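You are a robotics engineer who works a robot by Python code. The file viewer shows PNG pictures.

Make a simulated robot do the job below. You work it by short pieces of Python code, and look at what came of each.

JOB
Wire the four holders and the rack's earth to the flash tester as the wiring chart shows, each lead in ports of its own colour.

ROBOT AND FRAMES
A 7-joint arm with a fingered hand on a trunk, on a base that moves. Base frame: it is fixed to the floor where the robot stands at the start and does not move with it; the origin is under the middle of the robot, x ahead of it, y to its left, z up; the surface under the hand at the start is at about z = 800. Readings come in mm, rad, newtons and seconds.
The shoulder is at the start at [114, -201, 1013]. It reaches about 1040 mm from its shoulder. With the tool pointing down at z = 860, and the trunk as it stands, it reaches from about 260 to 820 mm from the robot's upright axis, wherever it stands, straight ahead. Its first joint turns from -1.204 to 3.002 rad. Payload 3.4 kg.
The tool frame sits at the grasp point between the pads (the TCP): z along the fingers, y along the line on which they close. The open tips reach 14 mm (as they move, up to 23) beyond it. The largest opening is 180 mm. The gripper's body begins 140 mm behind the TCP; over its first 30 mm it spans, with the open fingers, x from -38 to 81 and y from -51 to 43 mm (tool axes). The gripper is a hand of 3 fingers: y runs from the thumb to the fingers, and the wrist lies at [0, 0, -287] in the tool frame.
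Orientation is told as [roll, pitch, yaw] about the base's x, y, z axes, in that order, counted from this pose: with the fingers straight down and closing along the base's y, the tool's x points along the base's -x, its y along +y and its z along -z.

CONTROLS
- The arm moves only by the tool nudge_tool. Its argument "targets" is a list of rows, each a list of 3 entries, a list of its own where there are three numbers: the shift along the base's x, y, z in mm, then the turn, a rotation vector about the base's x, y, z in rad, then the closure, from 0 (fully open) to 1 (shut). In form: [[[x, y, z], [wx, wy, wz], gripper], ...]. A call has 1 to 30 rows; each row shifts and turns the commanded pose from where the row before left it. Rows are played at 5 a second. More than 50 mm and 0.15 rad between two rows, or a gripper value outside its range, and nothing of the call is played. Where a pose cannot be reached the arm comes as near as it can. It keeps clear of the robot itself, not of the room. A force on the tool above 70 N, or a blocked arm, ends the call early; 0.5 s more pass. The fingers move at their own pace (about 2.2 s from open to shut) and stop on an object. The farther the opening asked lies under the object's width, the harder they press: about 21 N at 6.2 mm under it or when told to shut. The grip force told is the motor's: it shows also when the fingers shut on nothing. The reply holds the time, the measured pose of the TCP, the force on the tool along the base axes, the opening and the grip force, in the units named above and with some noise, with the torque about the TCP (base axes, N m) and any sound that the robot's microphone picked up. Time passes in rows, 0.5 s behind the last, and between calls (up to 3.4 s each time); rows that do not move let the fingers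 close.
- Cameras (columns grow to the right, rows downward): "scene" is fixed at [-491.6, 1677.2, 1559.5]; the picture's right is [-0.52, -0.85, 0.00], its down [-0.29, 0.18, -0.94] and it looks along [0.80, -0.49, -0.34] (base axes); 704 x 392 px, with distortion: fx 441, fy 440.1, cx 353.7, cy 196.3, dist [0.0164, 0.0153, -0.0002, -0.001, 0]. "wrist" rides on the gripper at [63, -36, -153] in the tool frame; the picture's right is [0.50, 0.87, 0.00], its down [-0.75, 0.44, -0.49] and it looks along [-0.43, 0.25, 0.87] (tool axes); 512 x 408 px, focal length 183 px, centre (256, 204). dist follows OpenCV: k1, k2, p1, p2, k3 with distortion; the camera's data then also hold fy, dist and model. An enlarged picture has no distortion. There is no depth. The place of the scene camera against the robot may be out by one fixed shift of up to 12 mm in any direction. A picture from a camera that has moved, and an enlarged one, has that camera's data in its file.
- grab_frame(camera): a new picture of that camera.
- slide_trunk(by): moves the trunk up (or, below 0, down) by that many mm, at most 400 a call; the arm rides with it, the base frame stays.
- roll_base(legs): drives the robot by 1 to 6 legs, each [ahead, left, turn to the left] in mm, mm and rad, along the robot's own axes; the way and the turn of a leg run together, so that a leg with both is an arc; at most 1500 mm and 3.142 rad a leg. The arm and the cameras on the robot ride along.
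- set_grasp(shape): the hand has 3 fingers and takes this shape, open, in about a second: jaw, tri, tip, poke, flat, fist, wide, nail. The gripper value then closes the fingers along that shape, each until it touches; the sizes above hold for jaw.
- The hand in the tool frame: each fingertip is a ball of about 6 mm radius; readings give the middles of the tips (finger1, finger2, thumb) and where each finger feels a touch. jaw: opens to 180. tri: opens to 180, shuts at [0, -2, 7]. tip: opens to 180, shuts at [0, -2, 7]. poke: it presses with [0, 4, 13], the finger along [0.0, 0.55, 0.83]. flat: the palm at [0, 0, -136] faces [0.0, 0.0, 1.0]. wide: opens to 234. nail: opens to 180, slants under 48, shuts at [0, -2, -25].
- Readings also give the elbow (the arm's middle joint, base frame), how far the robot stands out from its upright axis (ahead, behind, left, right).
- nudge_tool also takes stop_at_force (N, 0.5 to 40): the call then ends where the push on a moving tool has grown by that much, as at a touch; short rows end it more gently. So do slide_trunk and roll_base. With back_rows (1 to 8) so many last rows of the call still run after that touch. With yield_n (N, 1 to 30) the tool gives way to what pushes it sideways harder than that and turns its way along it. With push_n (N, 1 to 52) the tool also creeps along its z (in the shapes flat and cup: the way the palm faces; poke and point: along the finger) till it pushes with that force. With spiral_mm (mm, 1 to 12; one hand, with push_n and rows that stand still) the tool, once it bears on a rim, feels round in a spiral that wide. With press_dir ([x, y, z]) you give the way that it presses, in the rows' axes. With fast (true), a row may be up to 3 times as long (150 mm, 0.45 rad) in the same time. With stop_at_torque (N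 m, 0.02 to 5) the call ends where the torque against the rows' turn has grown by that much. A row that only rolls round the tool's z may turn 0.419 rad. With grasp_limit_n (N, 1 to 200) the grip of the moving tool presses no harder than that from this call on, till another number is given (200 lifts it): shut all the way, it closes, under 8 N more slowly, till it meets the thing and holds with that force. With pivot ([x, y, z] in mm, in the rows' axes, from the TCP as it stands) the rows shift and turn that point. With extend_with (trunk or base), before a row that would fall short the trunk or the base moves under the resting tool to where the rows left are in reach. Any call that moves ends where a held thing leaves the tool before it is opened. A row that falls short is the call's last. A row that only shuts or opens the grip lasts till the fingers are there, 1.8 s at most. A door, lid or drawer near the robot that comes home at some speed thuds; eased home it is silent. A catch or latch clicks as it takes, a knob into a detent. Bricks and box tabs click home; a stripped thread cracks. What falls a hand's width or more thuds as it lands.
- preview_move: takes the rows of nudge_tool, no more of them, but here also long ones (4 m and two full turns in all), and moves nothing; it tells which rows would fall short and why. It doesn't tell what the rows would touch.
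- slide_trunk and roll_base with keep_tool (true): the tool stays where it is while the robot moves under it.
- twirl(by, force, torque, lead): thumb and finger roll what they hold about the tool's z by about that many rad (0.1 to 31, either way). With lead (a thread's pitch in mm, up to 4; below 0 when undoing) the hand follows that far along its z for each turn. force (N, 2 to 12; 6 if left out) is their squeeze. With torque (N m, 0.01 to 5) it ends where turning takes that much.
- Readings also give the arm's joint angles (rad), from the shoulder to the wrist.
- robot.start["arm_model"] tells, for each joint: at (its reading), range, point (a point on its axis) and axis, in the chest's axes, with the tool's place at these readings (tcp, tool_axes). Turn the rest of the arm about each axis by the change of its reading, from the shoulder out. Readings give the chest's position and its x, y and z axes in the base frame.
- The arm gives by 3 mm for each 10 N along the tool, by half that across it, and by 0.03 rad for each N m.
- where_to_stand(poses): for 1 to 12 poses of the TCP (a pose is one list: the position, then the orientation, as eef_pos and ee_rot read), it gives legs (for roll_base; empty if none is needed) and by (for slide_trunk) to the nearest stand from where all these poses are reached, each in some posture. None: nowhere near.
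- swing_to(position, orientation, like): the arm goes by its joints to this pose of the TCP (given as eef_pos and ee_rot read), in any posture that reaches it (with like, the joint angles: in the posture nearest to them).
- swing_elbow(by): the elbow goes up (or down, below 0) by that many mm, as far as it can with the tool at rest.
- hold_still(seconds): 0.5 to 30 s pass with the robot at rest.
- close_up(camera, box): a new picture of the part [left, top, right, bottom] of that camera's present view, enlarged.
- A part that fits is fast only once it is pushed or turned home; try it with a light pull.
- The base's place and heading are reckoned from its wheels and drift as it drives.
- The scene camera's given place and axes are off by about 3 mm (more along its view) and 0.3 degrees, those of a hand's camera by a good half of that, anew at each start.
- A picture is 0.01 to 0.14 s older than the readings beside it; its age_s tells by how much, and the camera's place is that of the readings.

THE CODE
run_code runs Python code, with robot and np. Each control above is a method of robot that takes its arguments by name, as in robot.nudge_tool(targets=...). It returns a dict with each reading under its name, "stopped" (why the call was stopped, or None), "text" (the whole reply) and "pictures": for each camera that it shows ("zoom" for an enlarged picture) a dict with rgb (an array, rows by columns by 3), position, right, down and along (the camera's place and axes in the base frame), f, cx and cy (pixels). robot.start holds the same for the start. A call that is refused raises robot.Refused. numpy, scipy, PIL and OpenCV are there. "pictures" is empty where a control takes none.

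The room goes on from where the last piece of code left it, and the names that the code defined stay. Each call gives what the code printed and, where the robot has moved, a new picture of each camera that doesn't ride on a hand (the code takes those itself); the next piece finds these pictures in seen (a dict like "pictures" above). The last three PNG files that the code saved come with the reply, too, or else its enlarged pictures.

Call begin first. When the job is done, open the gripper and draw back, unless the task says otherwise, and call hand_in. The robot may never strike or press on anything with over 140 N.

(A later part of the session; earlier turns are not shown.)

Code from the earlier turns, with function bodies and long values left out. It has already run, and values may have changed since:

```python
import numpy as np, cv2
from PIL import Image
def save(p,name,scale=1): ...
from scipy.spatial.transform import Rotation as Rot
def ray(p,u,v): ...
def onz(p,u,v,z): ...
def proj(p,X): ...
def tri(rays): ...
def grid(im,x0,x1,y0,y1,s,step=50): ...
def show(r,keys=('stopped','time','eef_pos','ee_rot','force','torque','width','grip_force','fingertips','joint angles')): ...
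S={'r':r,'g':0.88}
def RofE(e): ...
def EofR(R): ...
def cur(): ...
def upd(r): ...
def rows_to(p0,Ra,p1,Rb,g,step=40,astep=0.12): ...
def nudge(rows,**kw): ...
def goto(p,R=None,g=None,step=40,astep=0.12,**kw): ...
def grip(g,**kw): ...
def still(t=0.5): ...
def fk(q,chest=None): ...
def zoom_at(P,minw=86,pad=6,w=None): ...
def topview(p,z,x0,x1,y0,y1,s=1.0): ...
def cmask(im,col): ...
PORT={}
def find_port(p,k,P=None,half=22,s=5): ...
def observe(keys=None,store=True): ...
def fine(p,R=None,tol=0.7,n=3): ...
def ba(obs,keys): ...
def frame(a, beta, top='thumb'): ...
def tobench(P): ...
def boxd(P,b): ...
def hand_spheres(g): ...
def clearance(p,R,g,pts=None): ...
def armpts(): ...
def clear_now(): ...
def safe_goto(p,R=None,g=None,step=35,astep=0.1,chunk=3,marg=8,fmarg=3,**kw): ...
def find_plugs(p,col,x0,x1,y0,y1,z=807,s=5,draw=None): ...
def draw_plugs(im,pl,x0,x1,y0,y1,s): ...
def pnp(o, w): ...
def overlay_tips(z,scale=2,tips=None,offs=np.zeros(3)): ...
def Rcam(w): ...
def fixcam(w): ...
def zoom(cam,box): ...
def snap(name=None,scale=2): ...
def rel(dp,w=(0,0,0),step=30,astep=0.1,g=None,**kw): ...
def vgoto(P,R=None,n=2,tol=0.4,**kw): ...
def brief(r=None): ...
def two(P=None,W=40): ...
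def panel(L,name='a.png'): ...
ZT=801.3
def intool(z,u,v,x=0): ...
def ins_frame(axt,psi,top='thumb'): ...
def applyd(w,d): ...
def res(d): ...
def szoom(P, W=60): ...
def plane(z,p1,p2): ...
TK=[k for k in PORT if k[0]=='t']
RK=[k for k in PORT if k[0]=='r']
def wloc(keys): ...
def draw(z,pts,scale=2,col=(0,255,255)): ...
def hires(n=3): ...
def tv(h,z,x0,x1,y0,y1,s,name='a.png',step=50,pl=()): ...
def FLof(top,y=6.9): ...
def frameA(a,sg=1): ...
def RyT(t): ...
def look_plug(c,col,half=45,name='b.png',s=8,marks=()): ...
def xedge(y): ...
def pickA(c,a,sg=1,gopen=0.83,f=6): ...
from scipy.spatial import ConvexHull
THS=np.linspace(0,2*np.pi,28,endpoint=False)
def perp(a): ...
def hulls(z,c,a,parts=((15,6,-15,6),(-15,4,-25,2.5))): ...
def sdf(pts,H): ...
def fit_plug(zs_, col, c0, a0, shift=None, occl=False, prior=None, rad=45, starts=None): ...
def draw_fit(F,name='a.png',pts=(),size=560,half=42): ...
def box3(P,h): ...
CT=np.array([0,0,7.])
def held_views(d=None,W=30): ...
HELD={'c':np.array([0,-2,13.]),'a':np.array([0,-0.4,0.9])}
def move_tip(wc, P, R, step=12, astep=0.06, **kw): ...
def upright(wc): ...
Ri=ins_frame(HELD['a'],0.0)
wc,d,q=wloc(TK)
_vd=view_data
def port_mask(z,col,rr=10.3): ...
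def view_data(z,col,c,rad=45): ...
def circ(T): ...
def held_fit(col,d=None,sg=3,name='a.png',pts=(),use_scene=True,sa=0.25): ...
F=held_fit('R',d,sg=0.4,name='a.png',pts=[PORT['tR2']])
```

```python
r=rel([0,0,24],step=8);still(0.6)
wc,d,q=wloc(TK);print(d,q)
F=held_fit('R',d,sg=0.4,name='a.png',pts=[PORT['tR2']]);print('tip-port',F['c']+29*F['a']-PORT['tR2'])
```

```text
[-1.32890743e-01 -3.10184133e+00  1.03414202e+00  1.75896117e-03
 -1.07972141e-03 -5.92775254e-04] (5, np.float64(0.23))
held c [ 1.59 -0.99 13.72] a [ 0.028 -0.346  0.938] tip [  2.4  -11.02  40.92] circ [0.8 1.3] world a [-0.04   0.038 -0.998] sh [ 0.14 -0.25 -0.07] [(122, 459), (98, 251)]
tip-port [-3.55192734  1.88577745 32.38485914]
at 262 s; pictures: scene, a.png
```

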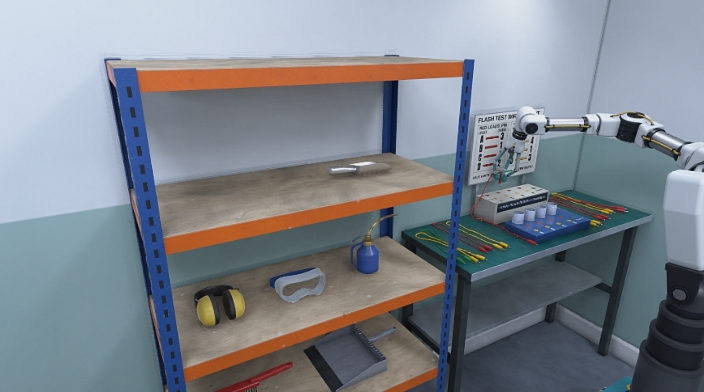

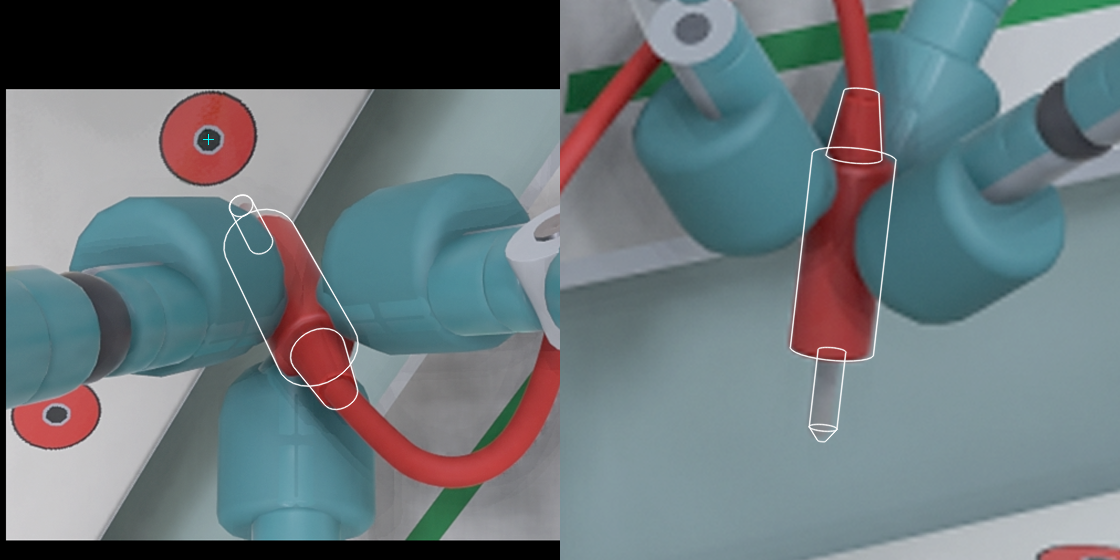

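```python
def dbg(F,col,name='b.png'):
    ims=[]
    for z in F['views']:
        v=view_data(z,col,F['c'],16);im=np.array(z['rgb']).astype(np.uint8);uv=proj(z,F['c']);hh=int(26*v['ppm']);k=760/(2*hh)
        u0=(uv-hh).round()
        im=cv2.warpAffine(im,np.array([[k,0,-u0[0]*k+(k-1)/2],[0,k,-u0[1]*k+(k-1)/2]]),(760,760),flags=cv2.INTER_CUBIC)
        for p in v['E']: cv2.circle(im,tuple(int(t) for t in (p-u0)*k),1,(255,255,0),-1)
        for p in v['T']: cv2.circle(im,tuple(int(t) for t in (p-u0)*k),1,(0,255,255),-1)
        ims.append(im)
    Image.fromarray(np.hstack(ims)).save(name)
dbg(F,'R')
```

```text
at 262 s; pictures: b.png
```

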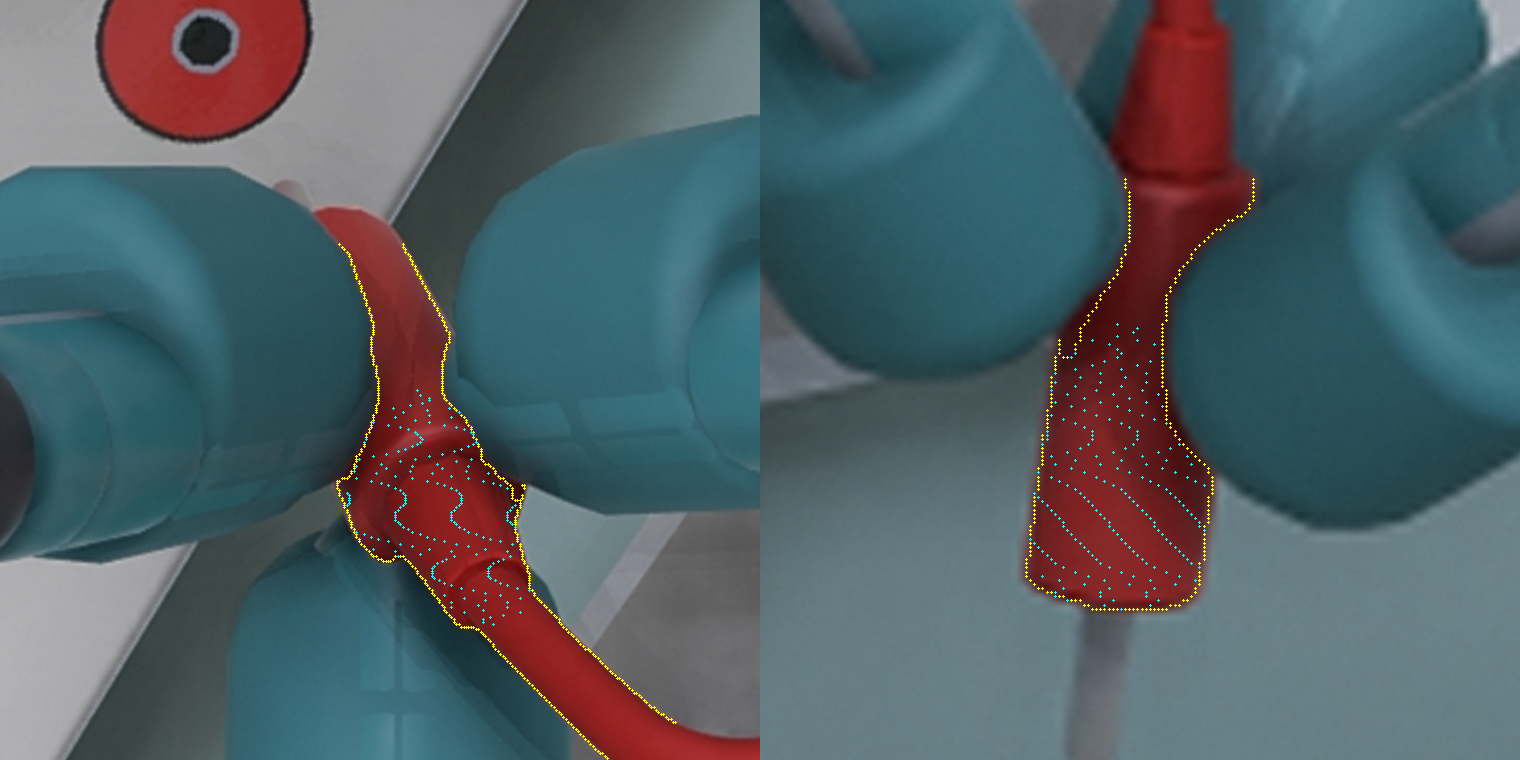

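```python
def cmask(im,col):
    hsv=cv2.cvtColor(im,cv2.COLOR_RGB2HSV).astype(int);H,Sa,V=hsv[...,0],hsv[...,1],hsv[...,2]
    if col=='R': return ((H<8)|(H>168))&(Sa>85)&(V>40)
    if col=='Y': return (H>17)&(H<34)&(Sa>80)&(V>60)
    if col=='G': return (H>55)&(H<79)&(Sa>100)&(V>45)
PARTS=((15,6,-15,6),(-15,4.1,-25,2.85))
def hulls(z,c,a,parts=PARTS):
    e1,e2=perp(a);ring=np.cos(THS)[:,None]*e1+np.sin(THS)[:,None]*e2;out=[]
    for s1,r1,s2,r2 in parts:
        uv=proj(z,np.vstack([c+a*s1+ring*r1,c+a*s2+ring*r2]));H=ConvexHull(uv);out.append((uv[H.vertices],H.equations))
    return out
def view_data(z,col,c,rad=45):
    pm=port_mask(z,col)
    im=np.ascontiguousarray(z['rgb']).astype(np.uint8);im=cv2.GaussianBlur(im,(3,3),0.7)
    m=cmask(im,col).astype(np.uint8);m[pm>0]=0;m=cv2.morphologyEx(m,cv2.MORPH_CLOSE,np.ones((3,3),np.uint8))
    ppm=z['f']/((c-z['position'])@z['along']);uv=proj(z,c)
    k=max(3,int(7*ppm))|1
    thick=cv2.morphologyEx(m,cv2.MORPH_OPEN,cv2.getStructuringElement(cv2.MORPH_ELLIPSE,(k,k)))
    n,lab,st,cen=cv2.connectedComponentsWithStats(thick);keep=np.zeros_like(m)
    if n>1:
        dd=np.array([np.min(np.hypot(*(np.array(np.nonzero(lab==i))[::-1]-uv[:,None]))) for i in range(1,n)])
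        for i in range(1,n):
            if dd[i-1]<dd.min()+8*ppm and dd[i-1]<rad*ppm: keep[lab==i]=1
    near=cv2.dilate(keep,np.ones((int(20*ppm)|1,)*2,np.uint8))
    cv2.circle(near,tuple(int(t) for t in uv),int(27*ppm),1,-1)
    cs,_=cv2.findContours(m,cv2.RETR_EXTERNAL,cv2.CHAIN_APPROX_NONE)
    E=np.vstack([x[:,0,:] for x in cs]) if cs else np.zeros((0,2),int)
    Hh,Ww=m.shape;pm2=cv2.dilate(pm,np.ones((7,7),np.uint8))
    E=E[(near[E[:,1],E[:,0]]>0)&(pm2[E[:,1],E[:,0]]==0)&(E[:,0]>0)&(E[:,1]>0)&(E[:,0]<Ww-1)&(E[:,1]<Hh-1)]
    E=E[::max(1,len(E)//400)]+0.5
    T=np.array(np.nonzero(cv2.erode(keep,np.ones((5,5),np.uint8))))[::-1].T;T=T[::max(1,len(T)//150)]+0.5
    dt=cv2.distanceTransform(1-m,cv2.DIST_L2,3)
    return dict(z=z,E=E,T=T,ppm=ppm,dt=dt,m=m)
F=held_fit('R',d,sg=0.4,name='a.png',pts=[PORT['tR2']]);print('tip-port',F['c']+29*F['a']-PORT['tR2'])
```

```text
held c [ 1.18 -0.62 14.15] a [-0.003 -0.306  0.952] tip [ 1.08 -9.49 41.75] circ [0.8 1.3] world a [ 0.002  0.006 -1.   ] sh [ 0.32 -0.34 -0.12] [(157, 482), (164, 332)]
tip-port [-1.8649493   0.53894585 32.04844611]
at 262 s; pictures: a.png
```

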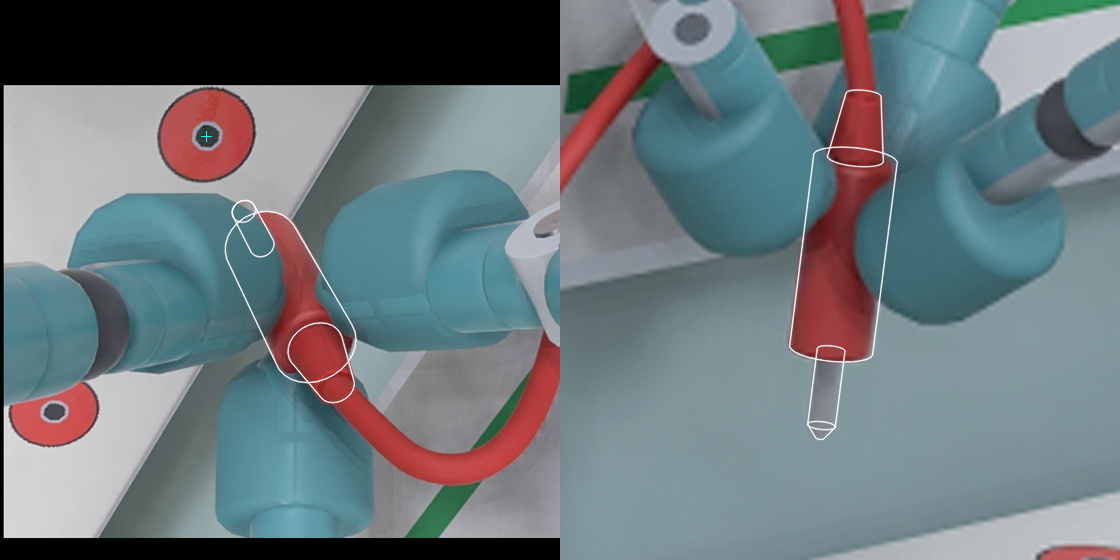

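```python
def tipoff(k):
    wc,d,q=wloc(TK if k[0]=='t' else RK);return wc['tcp']+wc['R']@HELD['tip']-PORT[k],wc,d,q
k='tR2'
e,wc,d,q=tipoff(k);r=rel(-e+[0,0,10],step=8)
for i in range(3):
    still(0.5);e,wc,d,q=tipoff(k);print(e.round(2),q)
    if np.hypot(*e[:2])<0.35 and e[2]<5: break
    r=rel(-e+[0,0,3],step=4,stop_at_force=3)
f0=np.array(still(0.6)['mean force'])
for i in range(5):
    r=rel([0,0,-4],step=1,stop_at_force=5);st=r['stopped'];brief();e,wc,d,q=tipoff(k);print(e.round(2),q)
    if st: break
panel([two(PORT[k]+[0,0,15],30)])
```

```text
[-0.26  0.4  10.2 ] (5, np.float64(0.22))
[-0.25  0.02  3.43] (5, np.float64(0.28))
time: 267.1 | eef_pos: [765.8, 158.1, 943.9] | ee_rot: [0.313, 0.009, -1.587] | force: [0.9, 0.0, 0.0] | torque: [-0.02, -0.01, -0.02] | width: 8.0 | grip_force: 14.1 | fingertips: [[9.4, 6.6, 5.9], [-8.5, 5.3, 7.0], [-0.8, -8.7, 6.9]] | touch: [[6.7, 5.1, 6.1], [-5.4, 5.1, 7.1], [0.1, -4.2, 8.4]]
[ 0.2  -0.77 -0.54] (5, np.float64(0.18))
time: 268.1 | eef_pos: [766.6, 156.9, 942.4] | ee_rot: [0.315, 0.009, -1.586] | force: [-0.3, 0.4, 1.3] | torque: [0.01, 0.03, 0.01] | width: 8.0 | grip_force: 13.5 | fingertips: [[9.4, 6.6, 5.9], [-8.5, 5.3, 7.0], [-0.8, -8.7, 6.9]] | touch: [[6.4, 5.2, 5.7], [-5.4, 4.6, 7.1], [0.1, -3.5, 7.9]]
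[ 0.25 -0.46 -3.44] (5, np.float64(0.18))
time: 269.3 | eef_pos: [765.7, 157.6, 936.5] | ee_rot: [0.315, 0.011, -1.586] | force: [-0.6, -0.2, 2.9] | torque: [0.03, -0.02, 0.02] | width: 8.0 | grip_force: 14.5 | fingertips: [[9.4, 6.6, 5.9], [-8.5, 5.3, 7.0], [0.3, -6.6, 6.5]] | touch: [[5.3, 4.6, 5.2], [-5.1, 4.5, 6.9], [-0.2, -4.2, 8.4]]
[ 0.17 -0.46 -7.54] (5, np.float64(0.19))
time: 270.4 | eef_pos: [766.1, 156.2, 935.6] | ee_rot: [0.317, 0.009, -1.586] | force: [-0.5, 0.0, 5.0] | torque: [0.01, 0.0, -0.01] | width: 7.9 | grip_force: 14.5 | fingertips: [[8.6, 7.2, 6.9], [-8.5, 5.3, 7.0], [-0.1, -6.9, 6.5]] | touch: [[5.0, 5.5, 5.9], [-4.7, 5.1, 6.7], [-0.2, -2.9, 7.5]]
[ 0.21 -0.17 -9.06] (5, np.float64(0.23))
time: 271.7 | eef_pos: [766.6, 158.1, 934.8] | ee_rot: [0.32, 0.009, -1.582] | force: [-1.4, 0.1, 10.1] | torque: [-0.01, 0.01, 0.0] | width: 8.3 | grip_force: 14.0 | fingertips: [[8.6, 7.2, 6.9], [-7.8, 7.3, 7.2], [-0.1, -6.9, 6.5]] | touch: [[6.2, 5.8, 7.2], [-6.2, 6.0, 6.2], [-0.6, -3.0, 8.5]]
[ 8.600e-01 -1.000e-02 -1.092e+01] (5, np.float64(0.23))
at 272 s; pictures: scene, a.png
```

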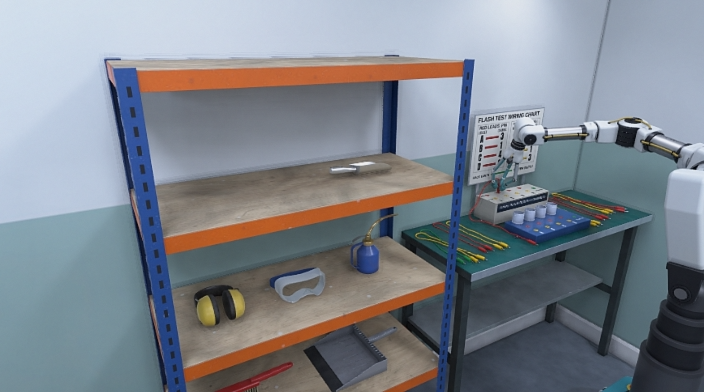

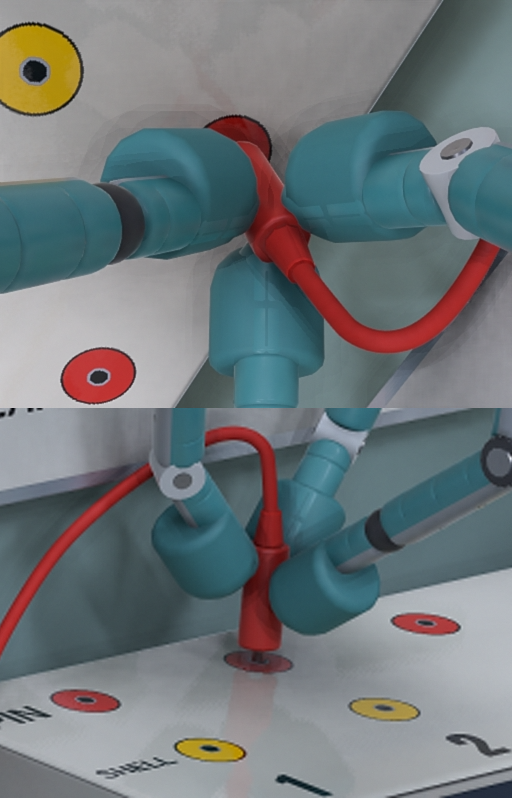

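```python
r=upd(robot.nudge_tool(targets=[[[0,0,0],[0,0,0],1.0]]*3,grasp_limit_n=200));brief()
L=[]
for i in range(4):
    r=rel([0,0,-2.5],step=0.85,stop_at_force=8);r=still(0.5);brief();e,wc,d,q=tipoff(k);print(e.round(2),q)
    L.append(two(PORT[k]+[0,0,15],30))
    if r['mean force'][2]>19: break
panel(L[-3:])
```

```text
time: 272.4 | eef_pos: [766.4, 157.9, 934.6] | ee_rot: [0.316, 0.01, -1.585] | force: [-1.8, -0.6, 9.3] | mean force: [-1.2, -0.14, 9.09] | torque: [0.0, 0.02, 0.01] | width: 8.3 | grip_force: 21.1 | fingertips: [[8.5, 7.9, 5.3], [-7.8, 7.3, 7.2], [0.2, -6.1, 6.2]] | touch: [[6.0, 5.5, 6.3], [-4.8, 6.2, 6.2], [0.1, -3.3, 6.9]]
time: 273.9 | eef_pos: [766.2, 157.7, 933.5] | ee_rot: [0.321, 0.009, -1.587] | force: [-1.4, -0.3, 12.3] | mean force: [-1.17, -0.06, 11.71] | torque: [-0.03, -0.03, -0.01] | width: 8.4 | grip_force: 21.2 | fingertips: [[9.6, 8.3, 6.8], [-7.8, 7.3, 7.2], [0.2, -6.1, 6.2]] | touch: [[6.4, 6.6, 6.1], [-5.1, 6.0, 6.7], [-0.3, -3.1, 5.9]]
[  0.43  -0.22 -12.13] (5, np.float64(0.22))
time: 275.7 | eef_pos: [767.1, 158.1, 930.4] | ee_rot: [0.319, 0.01, -1.585] | force: [-1.7, 0.0, 8.5] | mean force: [-1.27, -0.05, 9.21] | torque: [-0.01, -0.04, -0.02] | width: 7.7 | grip_force: 20.6 | fingertips: [[8.9, 7.7, 7.5], [-7.8, 7.3, 7.2], [0.2, -6.1, 6.2]] | touch: [[6.1, 7.1, 6.6], [-5.3, 6.7, 5.7], [-0.8, -3.5, 7.0]]
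[  0.18  -0.33 -15.26] (5, np.float64(0.17))
time: 277.2 | eef_pos: [766.1, 158.4, 928.0] | ee_rot: [0.321, 0.011, -1.587] | force: [-2.2, -0.9, 12.5] | mean force: [-2.05, -0.26, 12.0] | torque: [-0.01, 0.0, 0.0] | width: 7.7 | grip_force: 21.1 | fingertips: [[9.2, 7.8, 6.0], [-7.8, 7.3, 7.2], [0.2, -6.1, 6.2]] | touch: [[6.3, 7.3, 6.4], [-5.8, 5.9, 6.1], [0.3, -2.2, 7.4]]
[  0.16  -0.08 -16.07] (5, np.float64(0.2))
time: 278.4 | eef_pos: [766.0, 158.4, 927.6] | ee_rot: [0.323, 0.01, -1.585] | force: [-2.3, -0.7, 14.3] | mean force: [-2.16, -0.6, 14.52] | torque: [-0.02, -0.06, 0.0] | width: 8.2 | grip_force: 21.0 | fingertips: [[9.0, 7.6, 5.7], [-7.8, 7.3, 7.2], [0.2, -6.1, 6.2]] | touch: [[6.2, 6.9, 6.2], [-5.4, 6.1, 5.5], [0.1, -3.3, 6.6]]
[  0.08  -0.03 -16.41] (5, np.float64(0.2))
at 278 s; pictures: scene, a.png
```

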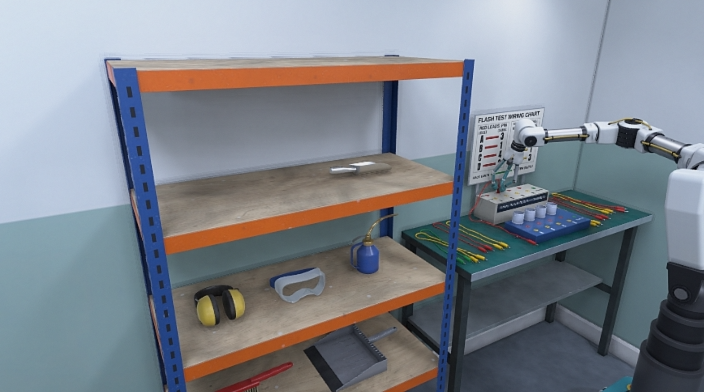

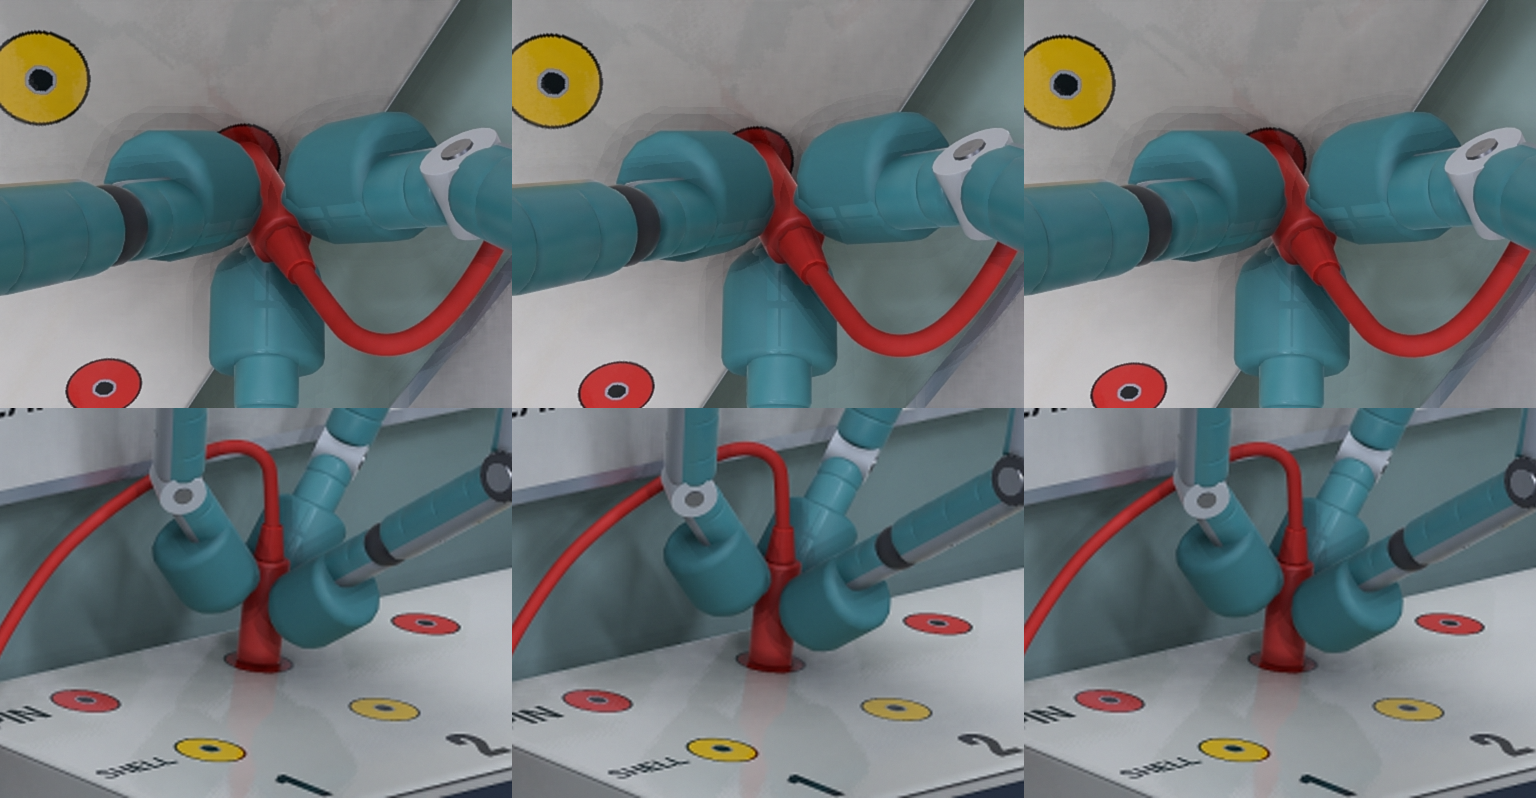

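```python
KNOWN=('time:','eef_pos','ee_rot','force:','mean force','torque','width','grip_force','shape','fingertips','touch','joint','elbow','trunk travel','robot x','stands out','chest','stops so far','stopped in')
def upd(r):
    S['r']=r
    for l in r['text'].split('\n'):
        if l.strip() and not l.startswith(KNOWN): print('NOTE:',l)
    if r.get('stopped'): print('STOP:',r['stopped'][:70])
    return r
for i in range(8):
    r=rel([0,0,2],step=1);r=still(0.5);fz=r['mean force'][2];print(round(fz,1),end=' ')
    if fz<-2: break
e,wc,d,q=tipoff(k);print(e.round(2))
L=[two(PORT[k]+[0,0,15],30)]
r=rel([0,0,-4],step=1);r=still(0.5);print(r['mean force'])
r=rel([0,0,2],step=1)
r=grip(0.86);brief()
L.append(two(PORT[k]+[0,0,15],30))
r=rel([-32,0,12],step=8);r=rel([-30,0,50],step=20);still(0.5)
L.append(two(PORT[k]+[0,0,15],30));panel(L)
save(szoom([600,250,850],140),'b.png',2)
```

```text
12.3 10.9 8.1 5.0 1.5 -1.0 -5.3 [  0.39  -0.6  -14.5 ]
[-0.47, 0.22, 1.28]
time: 290.1 | eef_pos: [766.6, 156.5, 932.0] | ee_rot: [0.315, 0.008, -1.586] | force: [-0.9, 0.2, 0.6] | mean force: [-0.48, 0.16, -0.62] | torque: [0.02, 0.0, 0.0] | width: 25.3 | grip_force: 0.0 | fingertips: [[16.0, 9.7, 6.2], [-15.6, 8.5, 6.6], [-0.4, -18.8, 6.5]]
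at 293 s; pictures: scene, a.png, b.png
```

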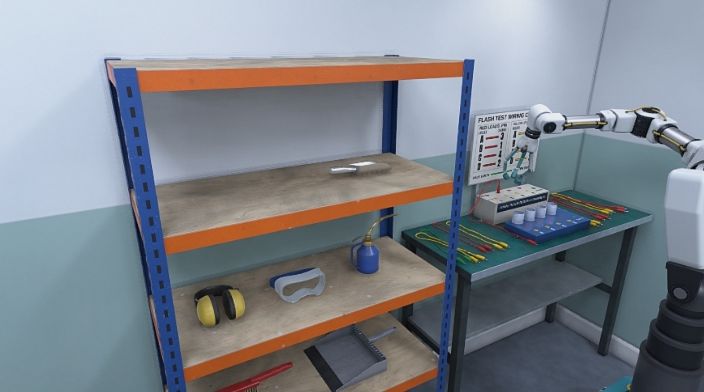

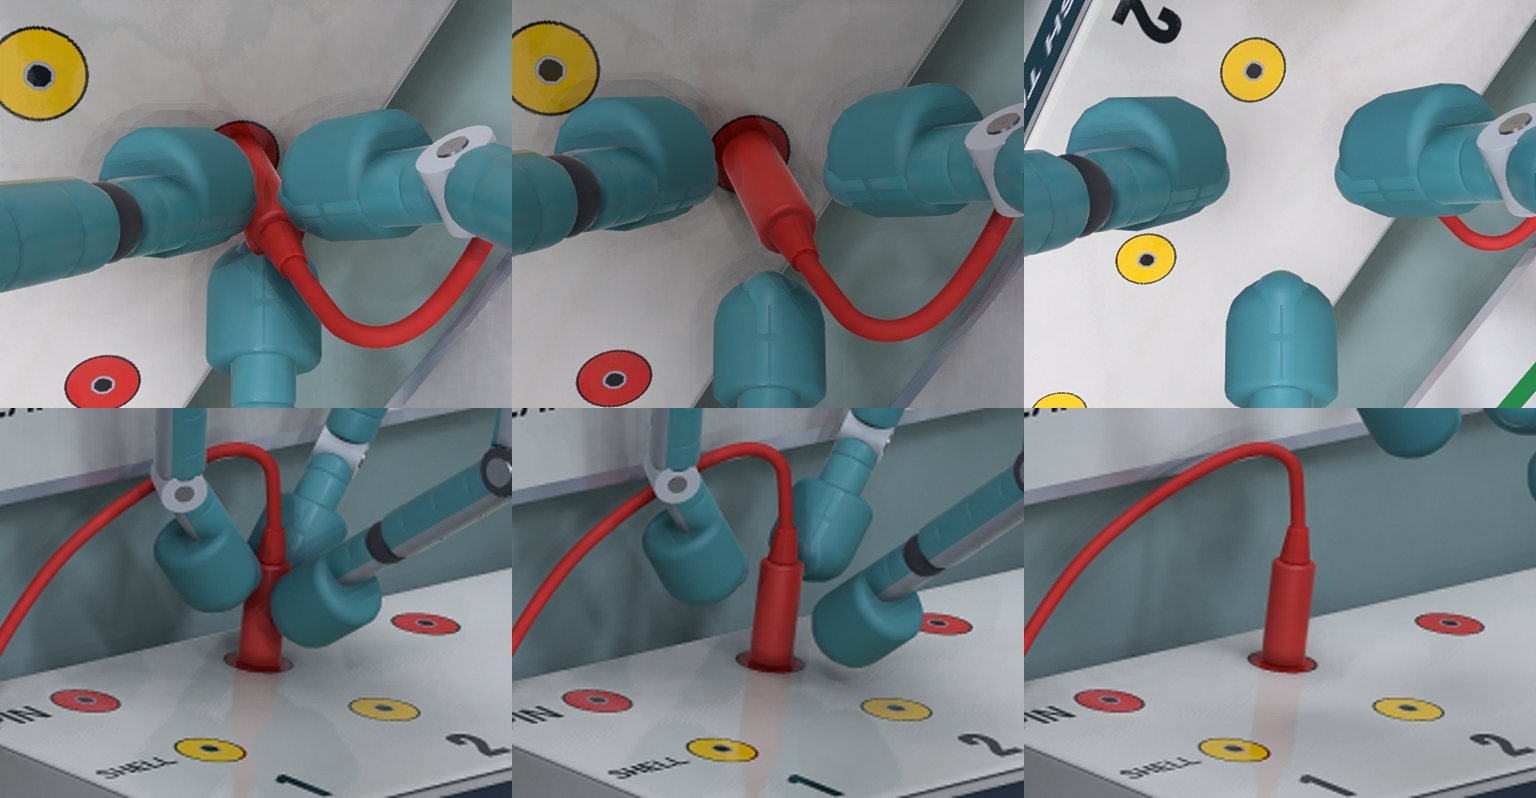

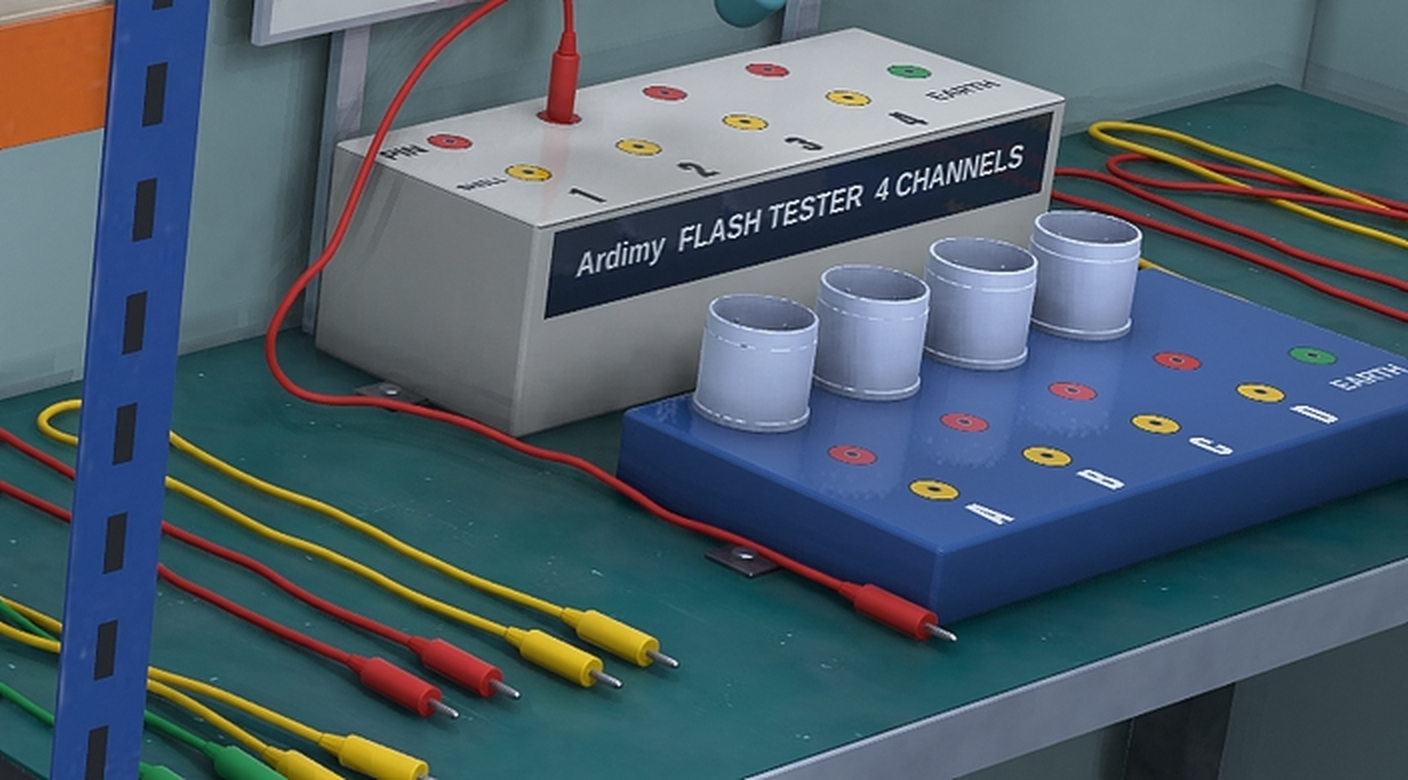

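```python
DONE={'tR2'}
def frameA(a,single='thumb',side=1):
    # tool vertical, plug along a; the single finger lies on the right (side=1) or left (side=-1) seen from the robot when a=-X
    a=np.array(a,float);a[2]=0;a/=np.linalg.norm(a);t=side*np.cross([0,0,1.],a)
    return frame(t,0.0,single)
def single_dir(single):
    az={'thumb':-np.pi/2,'f1':np.pi/6,'f2':5*np.pi/6}[single];return np.array([np.cos(az),np.sin(az),0])
for sn in ('thumb','f1','f2'):
    for sd in (1,-1): print(sn,sd,np.degrees(EofR(frameA([-1,0,0],sn,sd))[2]).round(), (frameA([-1,0,0],sn,sd)@single_dir(sn)).round(2))
c=np.array([478,307,ZT+6]);Ra=frameA([-1,0,0],'f1',-1)
r=safe_goto([600,250,1010]);r=safe_goto(c+[0,10,75],Ra,g=0.7);still(0.6);print(clear_now(),S['r']['joint angles'])
pl=look_plug(c,'R',half=50,s=7,name='a.png');print(pl)
```

```text
thumb 1 0.0 [ 0. -1.  0.]
thumb -1 180.0 [0. 1. 0.]
f1 1 120.0 [ 0. -1.  0.]
f1 -1 -60.0 [-0.  1.  0.]
f2 1 -120.0 [-0. -1.  0.]
f2 -1 60.0 [0. 1. 0.]
{'finger': (44.5, 'rack'), 'palm': (144.6, 'holders'), 'wrist': (232.9, 'holders'), 'camera': (198.2, 'rack'), 'forearm': (243.9, 'holders'), 'upperarm': (326.7, 'holders')} [1.847, 0.328, -1.751, 1.929, 1.684, -1.4, 1.049]
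[(array([481.30774595, 287.64037211, 807.3       ]), array([-0.99723905,  0.07425824,  0.        ]))]
at 299 s; pictures: scene, a.png
```

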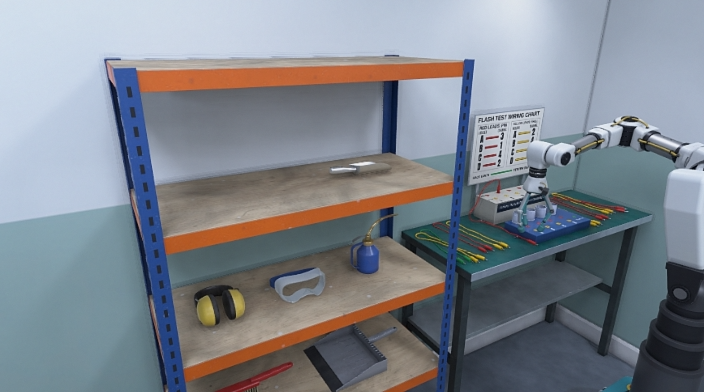

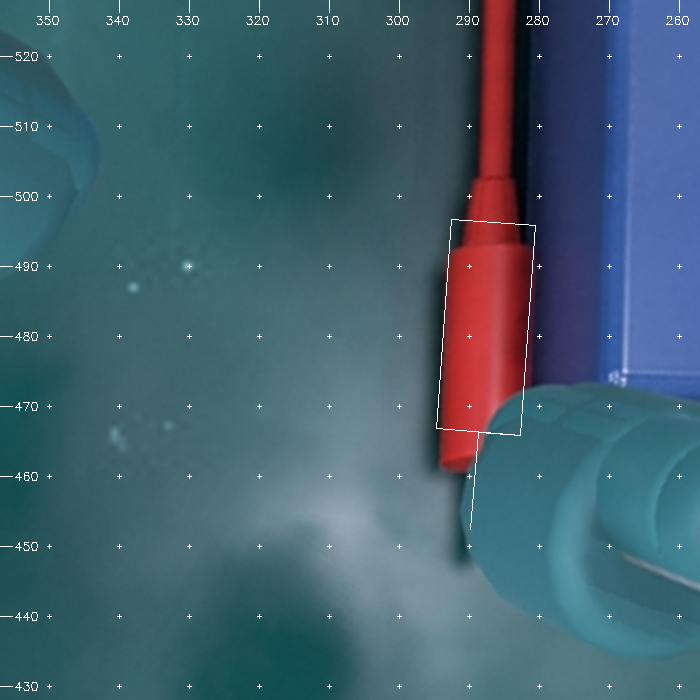

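```python
c=np.array([477.5,287.5,ZT+6])
Rt=frame([0,-1,0],np.radians(-28),'f1')
Rt=Rot.from_rotvec([np.radians(-28),0,0]).as_matrix()@Ra;print(Rt[:,2])
Pg=c+[0,4.5,11]-Rt@CT;print(clearance(Pg,Rt,0.985))
r=safe_goto(Pg+[0,10,40],Rt,g=0.985);w=vgoto(Pg+[0,0,10],Rt,n=3,stop_at_force=3);print(w['tcp']-Pg)
r=rel([0,0,-16],step=1.5,stop_at_force=1.5);brief();print(snap()['tcp']-Pg)
L=[two(c)]
r=rel([-25,0,-1],step=3,stop_at_force=6);brief();L.append(two(c+[-25,0,0]))
panel(L)
```

```text
[ 0.         -0.46947156 -0.88294759]
{'finger': (3.1, 'rack'), 'palm': (110.6, 'rack'), 'wrist': (181.1, 'shelf'), 'camera': (120.4, 'table')}
[ 9.30318477e-03 -8.58014566e-01  1.04919715e+01]
STOP: stopped in row 10: the force on the tool changed by as much as was ask
time: 306.1 | eef_pos: [477.2, 295.5, 823.7] | ee_rot: [-0.264, -0.418, -0.991] | force: [0.0, 1.0, 1.0] | torque: [0.02, 0.03, 0.0] | width: 0.0 | grip_force: 21.3 | fingertips: [[4.4, 3.8, 6.5], [-3.6, 3.8, 6.6], [0.2, -2.1, 5.1]] | stopped in row 10: the force on the tool changed by as much as was asked; the commanded pose now lies on the row's line, as far along as the tool got
[-0.42291393  2.27942169 -0.31084453]
time: 308.5 | eef_pos: [451.7, 294.6, 823.6] | ee_rot: [-0.264, -0.418, -0.991] | force: [0.3, -0.2, 0.0] | torque: [0.03, 0.01, 0.01] | width: 0.0 | grip_force: 20.8 | fingertips: [[5.4, 4.0, 7.1], [-3.6, 3.8, 6.6], [0.2, -2.1, 5.1]]
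at 309 s; pictures: scene, a.png
```

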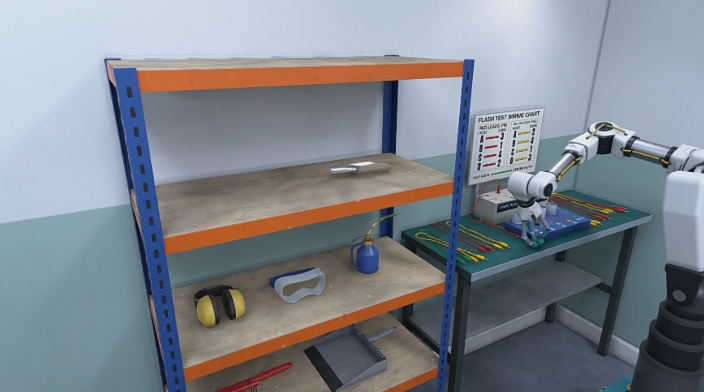

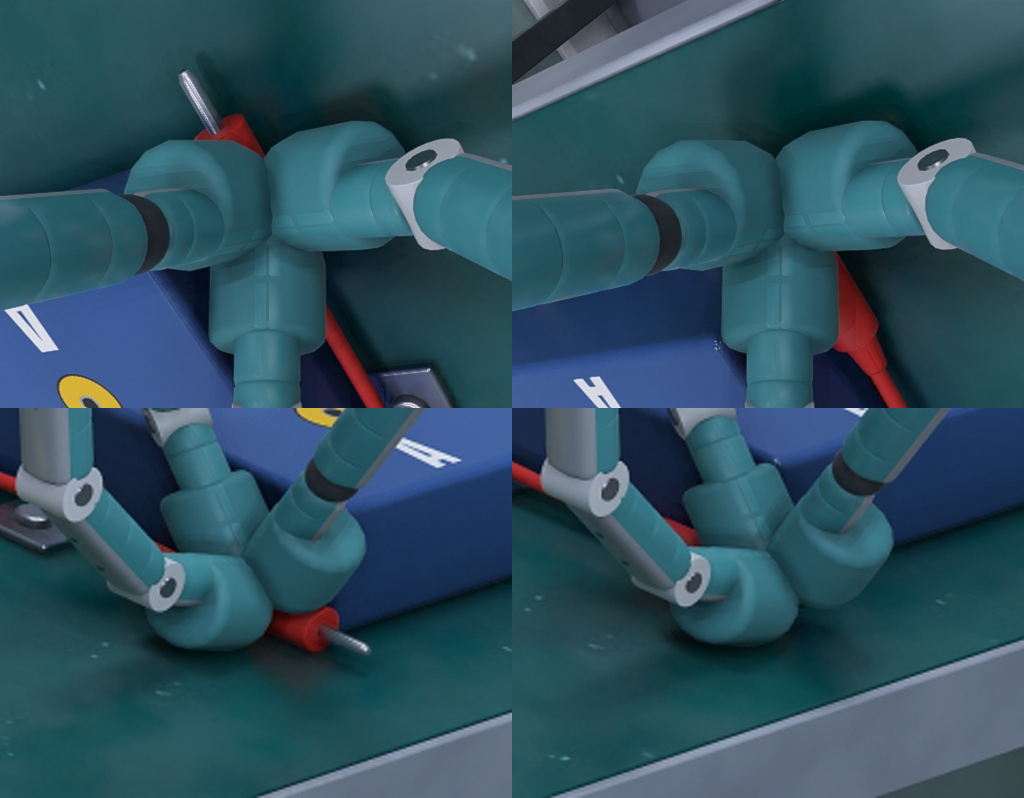

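```python
r=rel([0,15,45],step=15)
g1=0.5;rr=6+90*(1-g1);B=single_dir('f1')*rr+[0,0,7]
Rt=Rot.from_rotvec([np.radians(-32),0,0]).as_matrix()@Ra
tgt=np.array([502,295.5,ZT+8]);Pg=tgt-Rt@B;print(Pg,clearance(Pg,Rt,g1),clearance(Pg+[-50,0,0],Rt,g1))
r=rel([0,0,30]);grip(g1)
r=safe_goto(Pg+[0,0,25],Rt);still(0.5)
pl=look_plug(c,'R',half=50,s=7,name='a.png');print(pl,S['r']['fingertips'])
```

```text
[502.         255.95898195 842.26221915] {'finger': (6.0, 'holders'), 'palm': (94.9, 'holders'), 'wrist': (187.5, 'holders'), 'camera': (128.8, 'rack')} {'finger': (8.0, 'table'), 'palm': (106.3, 'rack'), 'wrist': (203.7, 'shelf'), 'camera': (133.0, 'table')}
[(array([475.87579109, 288.87209219, 807.3       ]), array([-0.99996859,  0.00792601,  0.        ]))] [[43.8, 25.6, 6.8], [-44.2, 24.7, 7.3], [-0.1, -51.3, 7.1]]
at 313 s; pictures: scene, a.png
```

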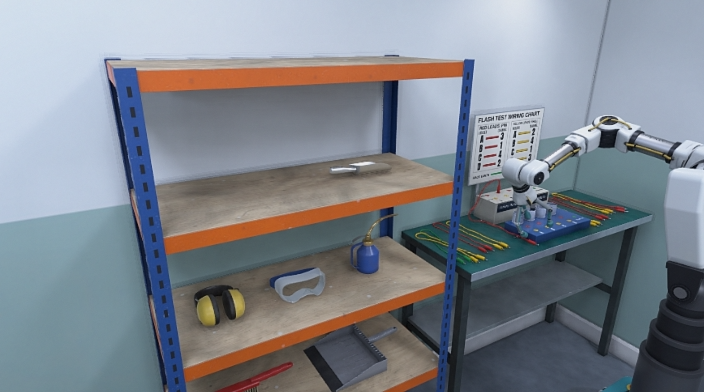

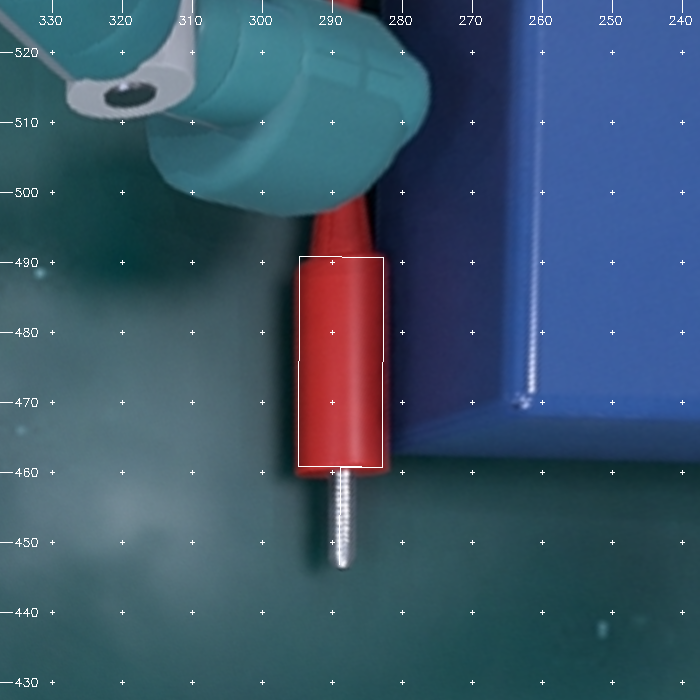

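```python
tgt=np.array([503,295.8,ZT+8]);Pg=tgt-Rt@B
w=vgoto(Pg+[0,0,10],Rt,n=3,stop_at_force=3);print(w['tcp']-Pg)
r=rel([0,0,-14],step=1.5,stop_at_force=1.2);brief();print(snap()['tcp']-Pg)
r=rel([0,0,0.8])
def pview(P): return zoom_at(box3(P,25))['rgb'],szoom(P,40)['rgb']
L=[pview(c)]
r=rel([-25,0,0],step=3,stop_at_force=3);brief();L.append(pview(c+[-15,0,0]))
if not r['stopped']:
    r=rel([-27,0,0],step=3,stop_at_force=3);brief();L.append(pview(c+[-40,0,0]))
panel(L)
```

```text
[ 0.73405353 -0.82634127  9.08790155]
STOP: stopped in row 10: the force on the tool changed by as much as was ask
time: 318.5 | eef_pos: [503.9, 254.2, 839.6] | ee_rot: [-0.307, -0.474, -0.965] | force: [1.0, 0.4, 2.7] | torque: [0.11, 0.03, 0.0] | width: 89.1 | grip_force: 0.1 | fingertips: [[43.6, 24.3, 8.0], [-44.2, 24.7, 7.3], [-0.1, -51.3, 7.1]] | touch: [[44.3, 26.8, 14.8], -, -] | stopped in row 10: the force on the tool changed by as much as was asked; the commanded pose now lies on the row's line, as far along as the tool got
[ 1.05558322 -0.30769426 -2.45117386]
time: 321.1 | eef_pos: [478.2, 254.8, 840.4] | ee_rot: [-0.306, -0.478, -0.969] | force: [0.6, 0.8, 1.4] | torque: [0.05, -0.01, 0.02] | width: 89.8 | grip_force: 0.0 | fingertips: [[45.0, 25.3, 6.7], [-44.2, 24.7, 7.3], [-0.1, -51.3, 7.1]] | touch: [[44.1, 24.9, 11.6], -, -]
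time: 323.4 | eef_pos: [452.8, 253.7, 840.6] | ee_rot: [-0.308, -0.478, -0.965] | force: [0.0, -0.6, 0.0] | torque: [0.03, 0.0, -0.02] | width: 89.2 | grip_force: 0.0 | fingertips: [[44.0, 24.2, 6.4], [-44.2, 24.7, 7.3], [-0.1, -51.3, 7.1]]
at 323 s; pictures: scene, a.png
```

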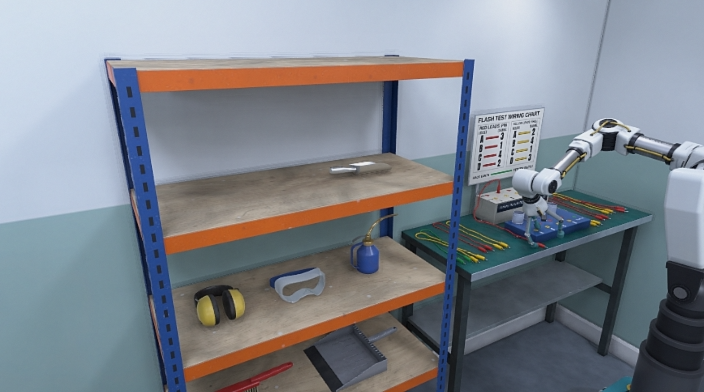

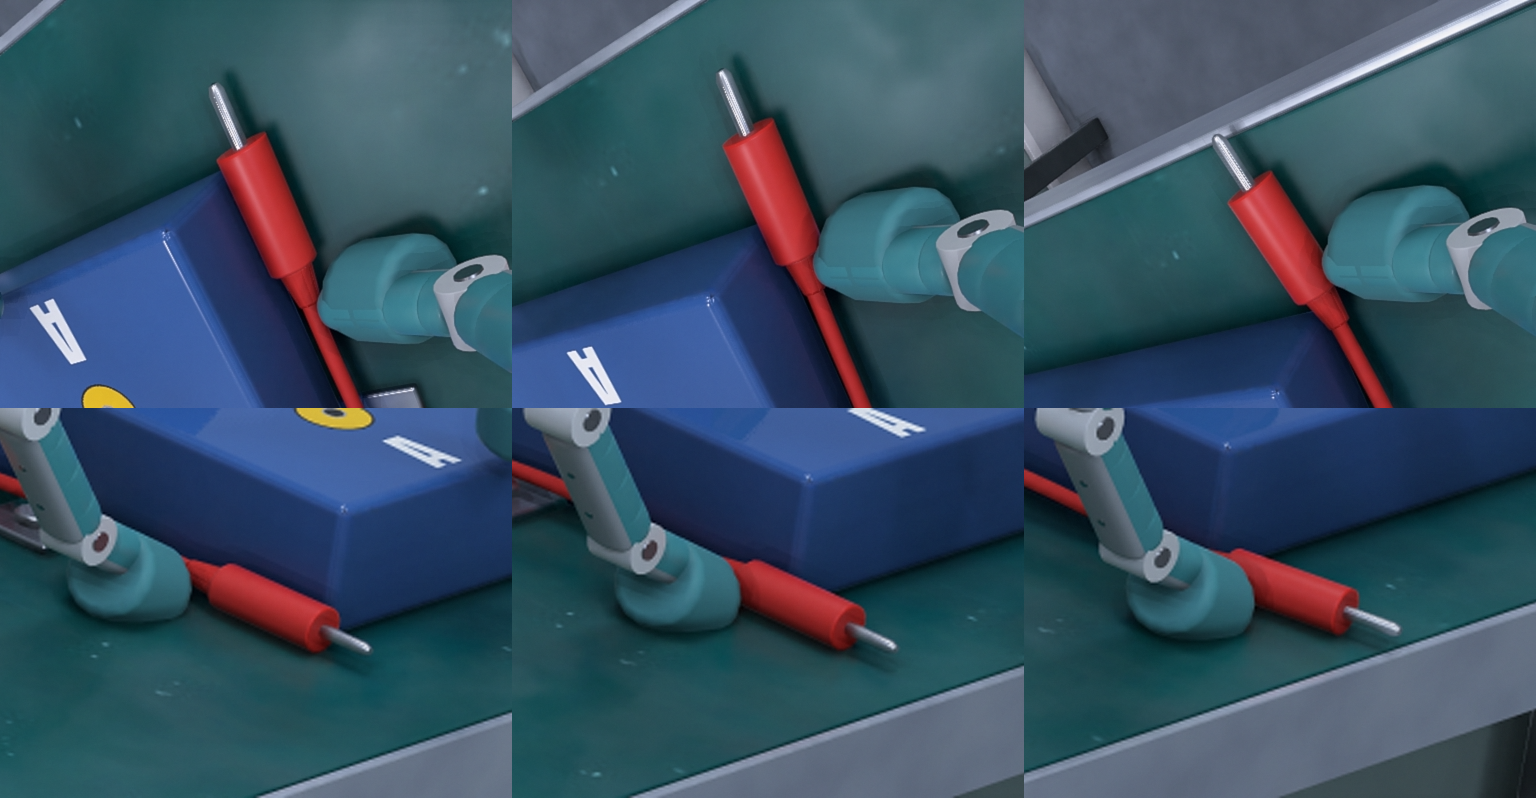

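```python
r=rel([0,8,45],step=15)
def pickA(c,a,single='thumb',side=1,gopen=0.83,f=6):
    Ra=frameA(a,single,side);G=single_dir(single)*3.0+[0,0,8.5];Pg=np.array(c)-Ra@G
    print('plan',clearance(Pg,Ra,gopen))
    grip(gopen)
    w=vgoto(Pg+[0,0,16],Ra,n=3,tol=0.6,step=20,stop_at_force=4);print('aim',(w['tcp']-Pg).round(1))
    r=rel([0,0,-23],step=2,stop_at_force=1.5);print('down',(snap()['tcp']-Pg).round(1))
    S['g']=1.0
    r=upd(robot.nudge_tool(targets=[[[0,0,0],[0,0,0],1.0],[[0,0,0],[0,0,0],1.0]],grasp_limit_n=f));brief()
    S['G']=G
    return Ra
c=np.array([442,283,ZT+6]);Ra=frameA([-1,-0.1,0])
r=safe_goto(c+[0,0,70],Ra,g=0.7);still(0.6);print(clear_now(),S['r']['joint angles'])
pl=look_plug(c,'R',half=50,s=7,name='a.png');print(pl)
```

```text
{'finger': (36.7, 'rack'), 'palm': (152.3, 'rack'), 'wrist': (236.3, 'holders'), 'camera': (188.1, 'rack'), 'forearm': (247.4, 'holders'), 'upperarm': (324.8, 'rwall')} [1.836, 0.428, -1.787, 2.091, 1.639, -1.365, -0.033]
[(array([442.10524481, 279.37285711, 807.3       ]), array([-0.98762309, -0.15684586,  0.        ]))]
at 330 s; pictures: scene, a.png
```

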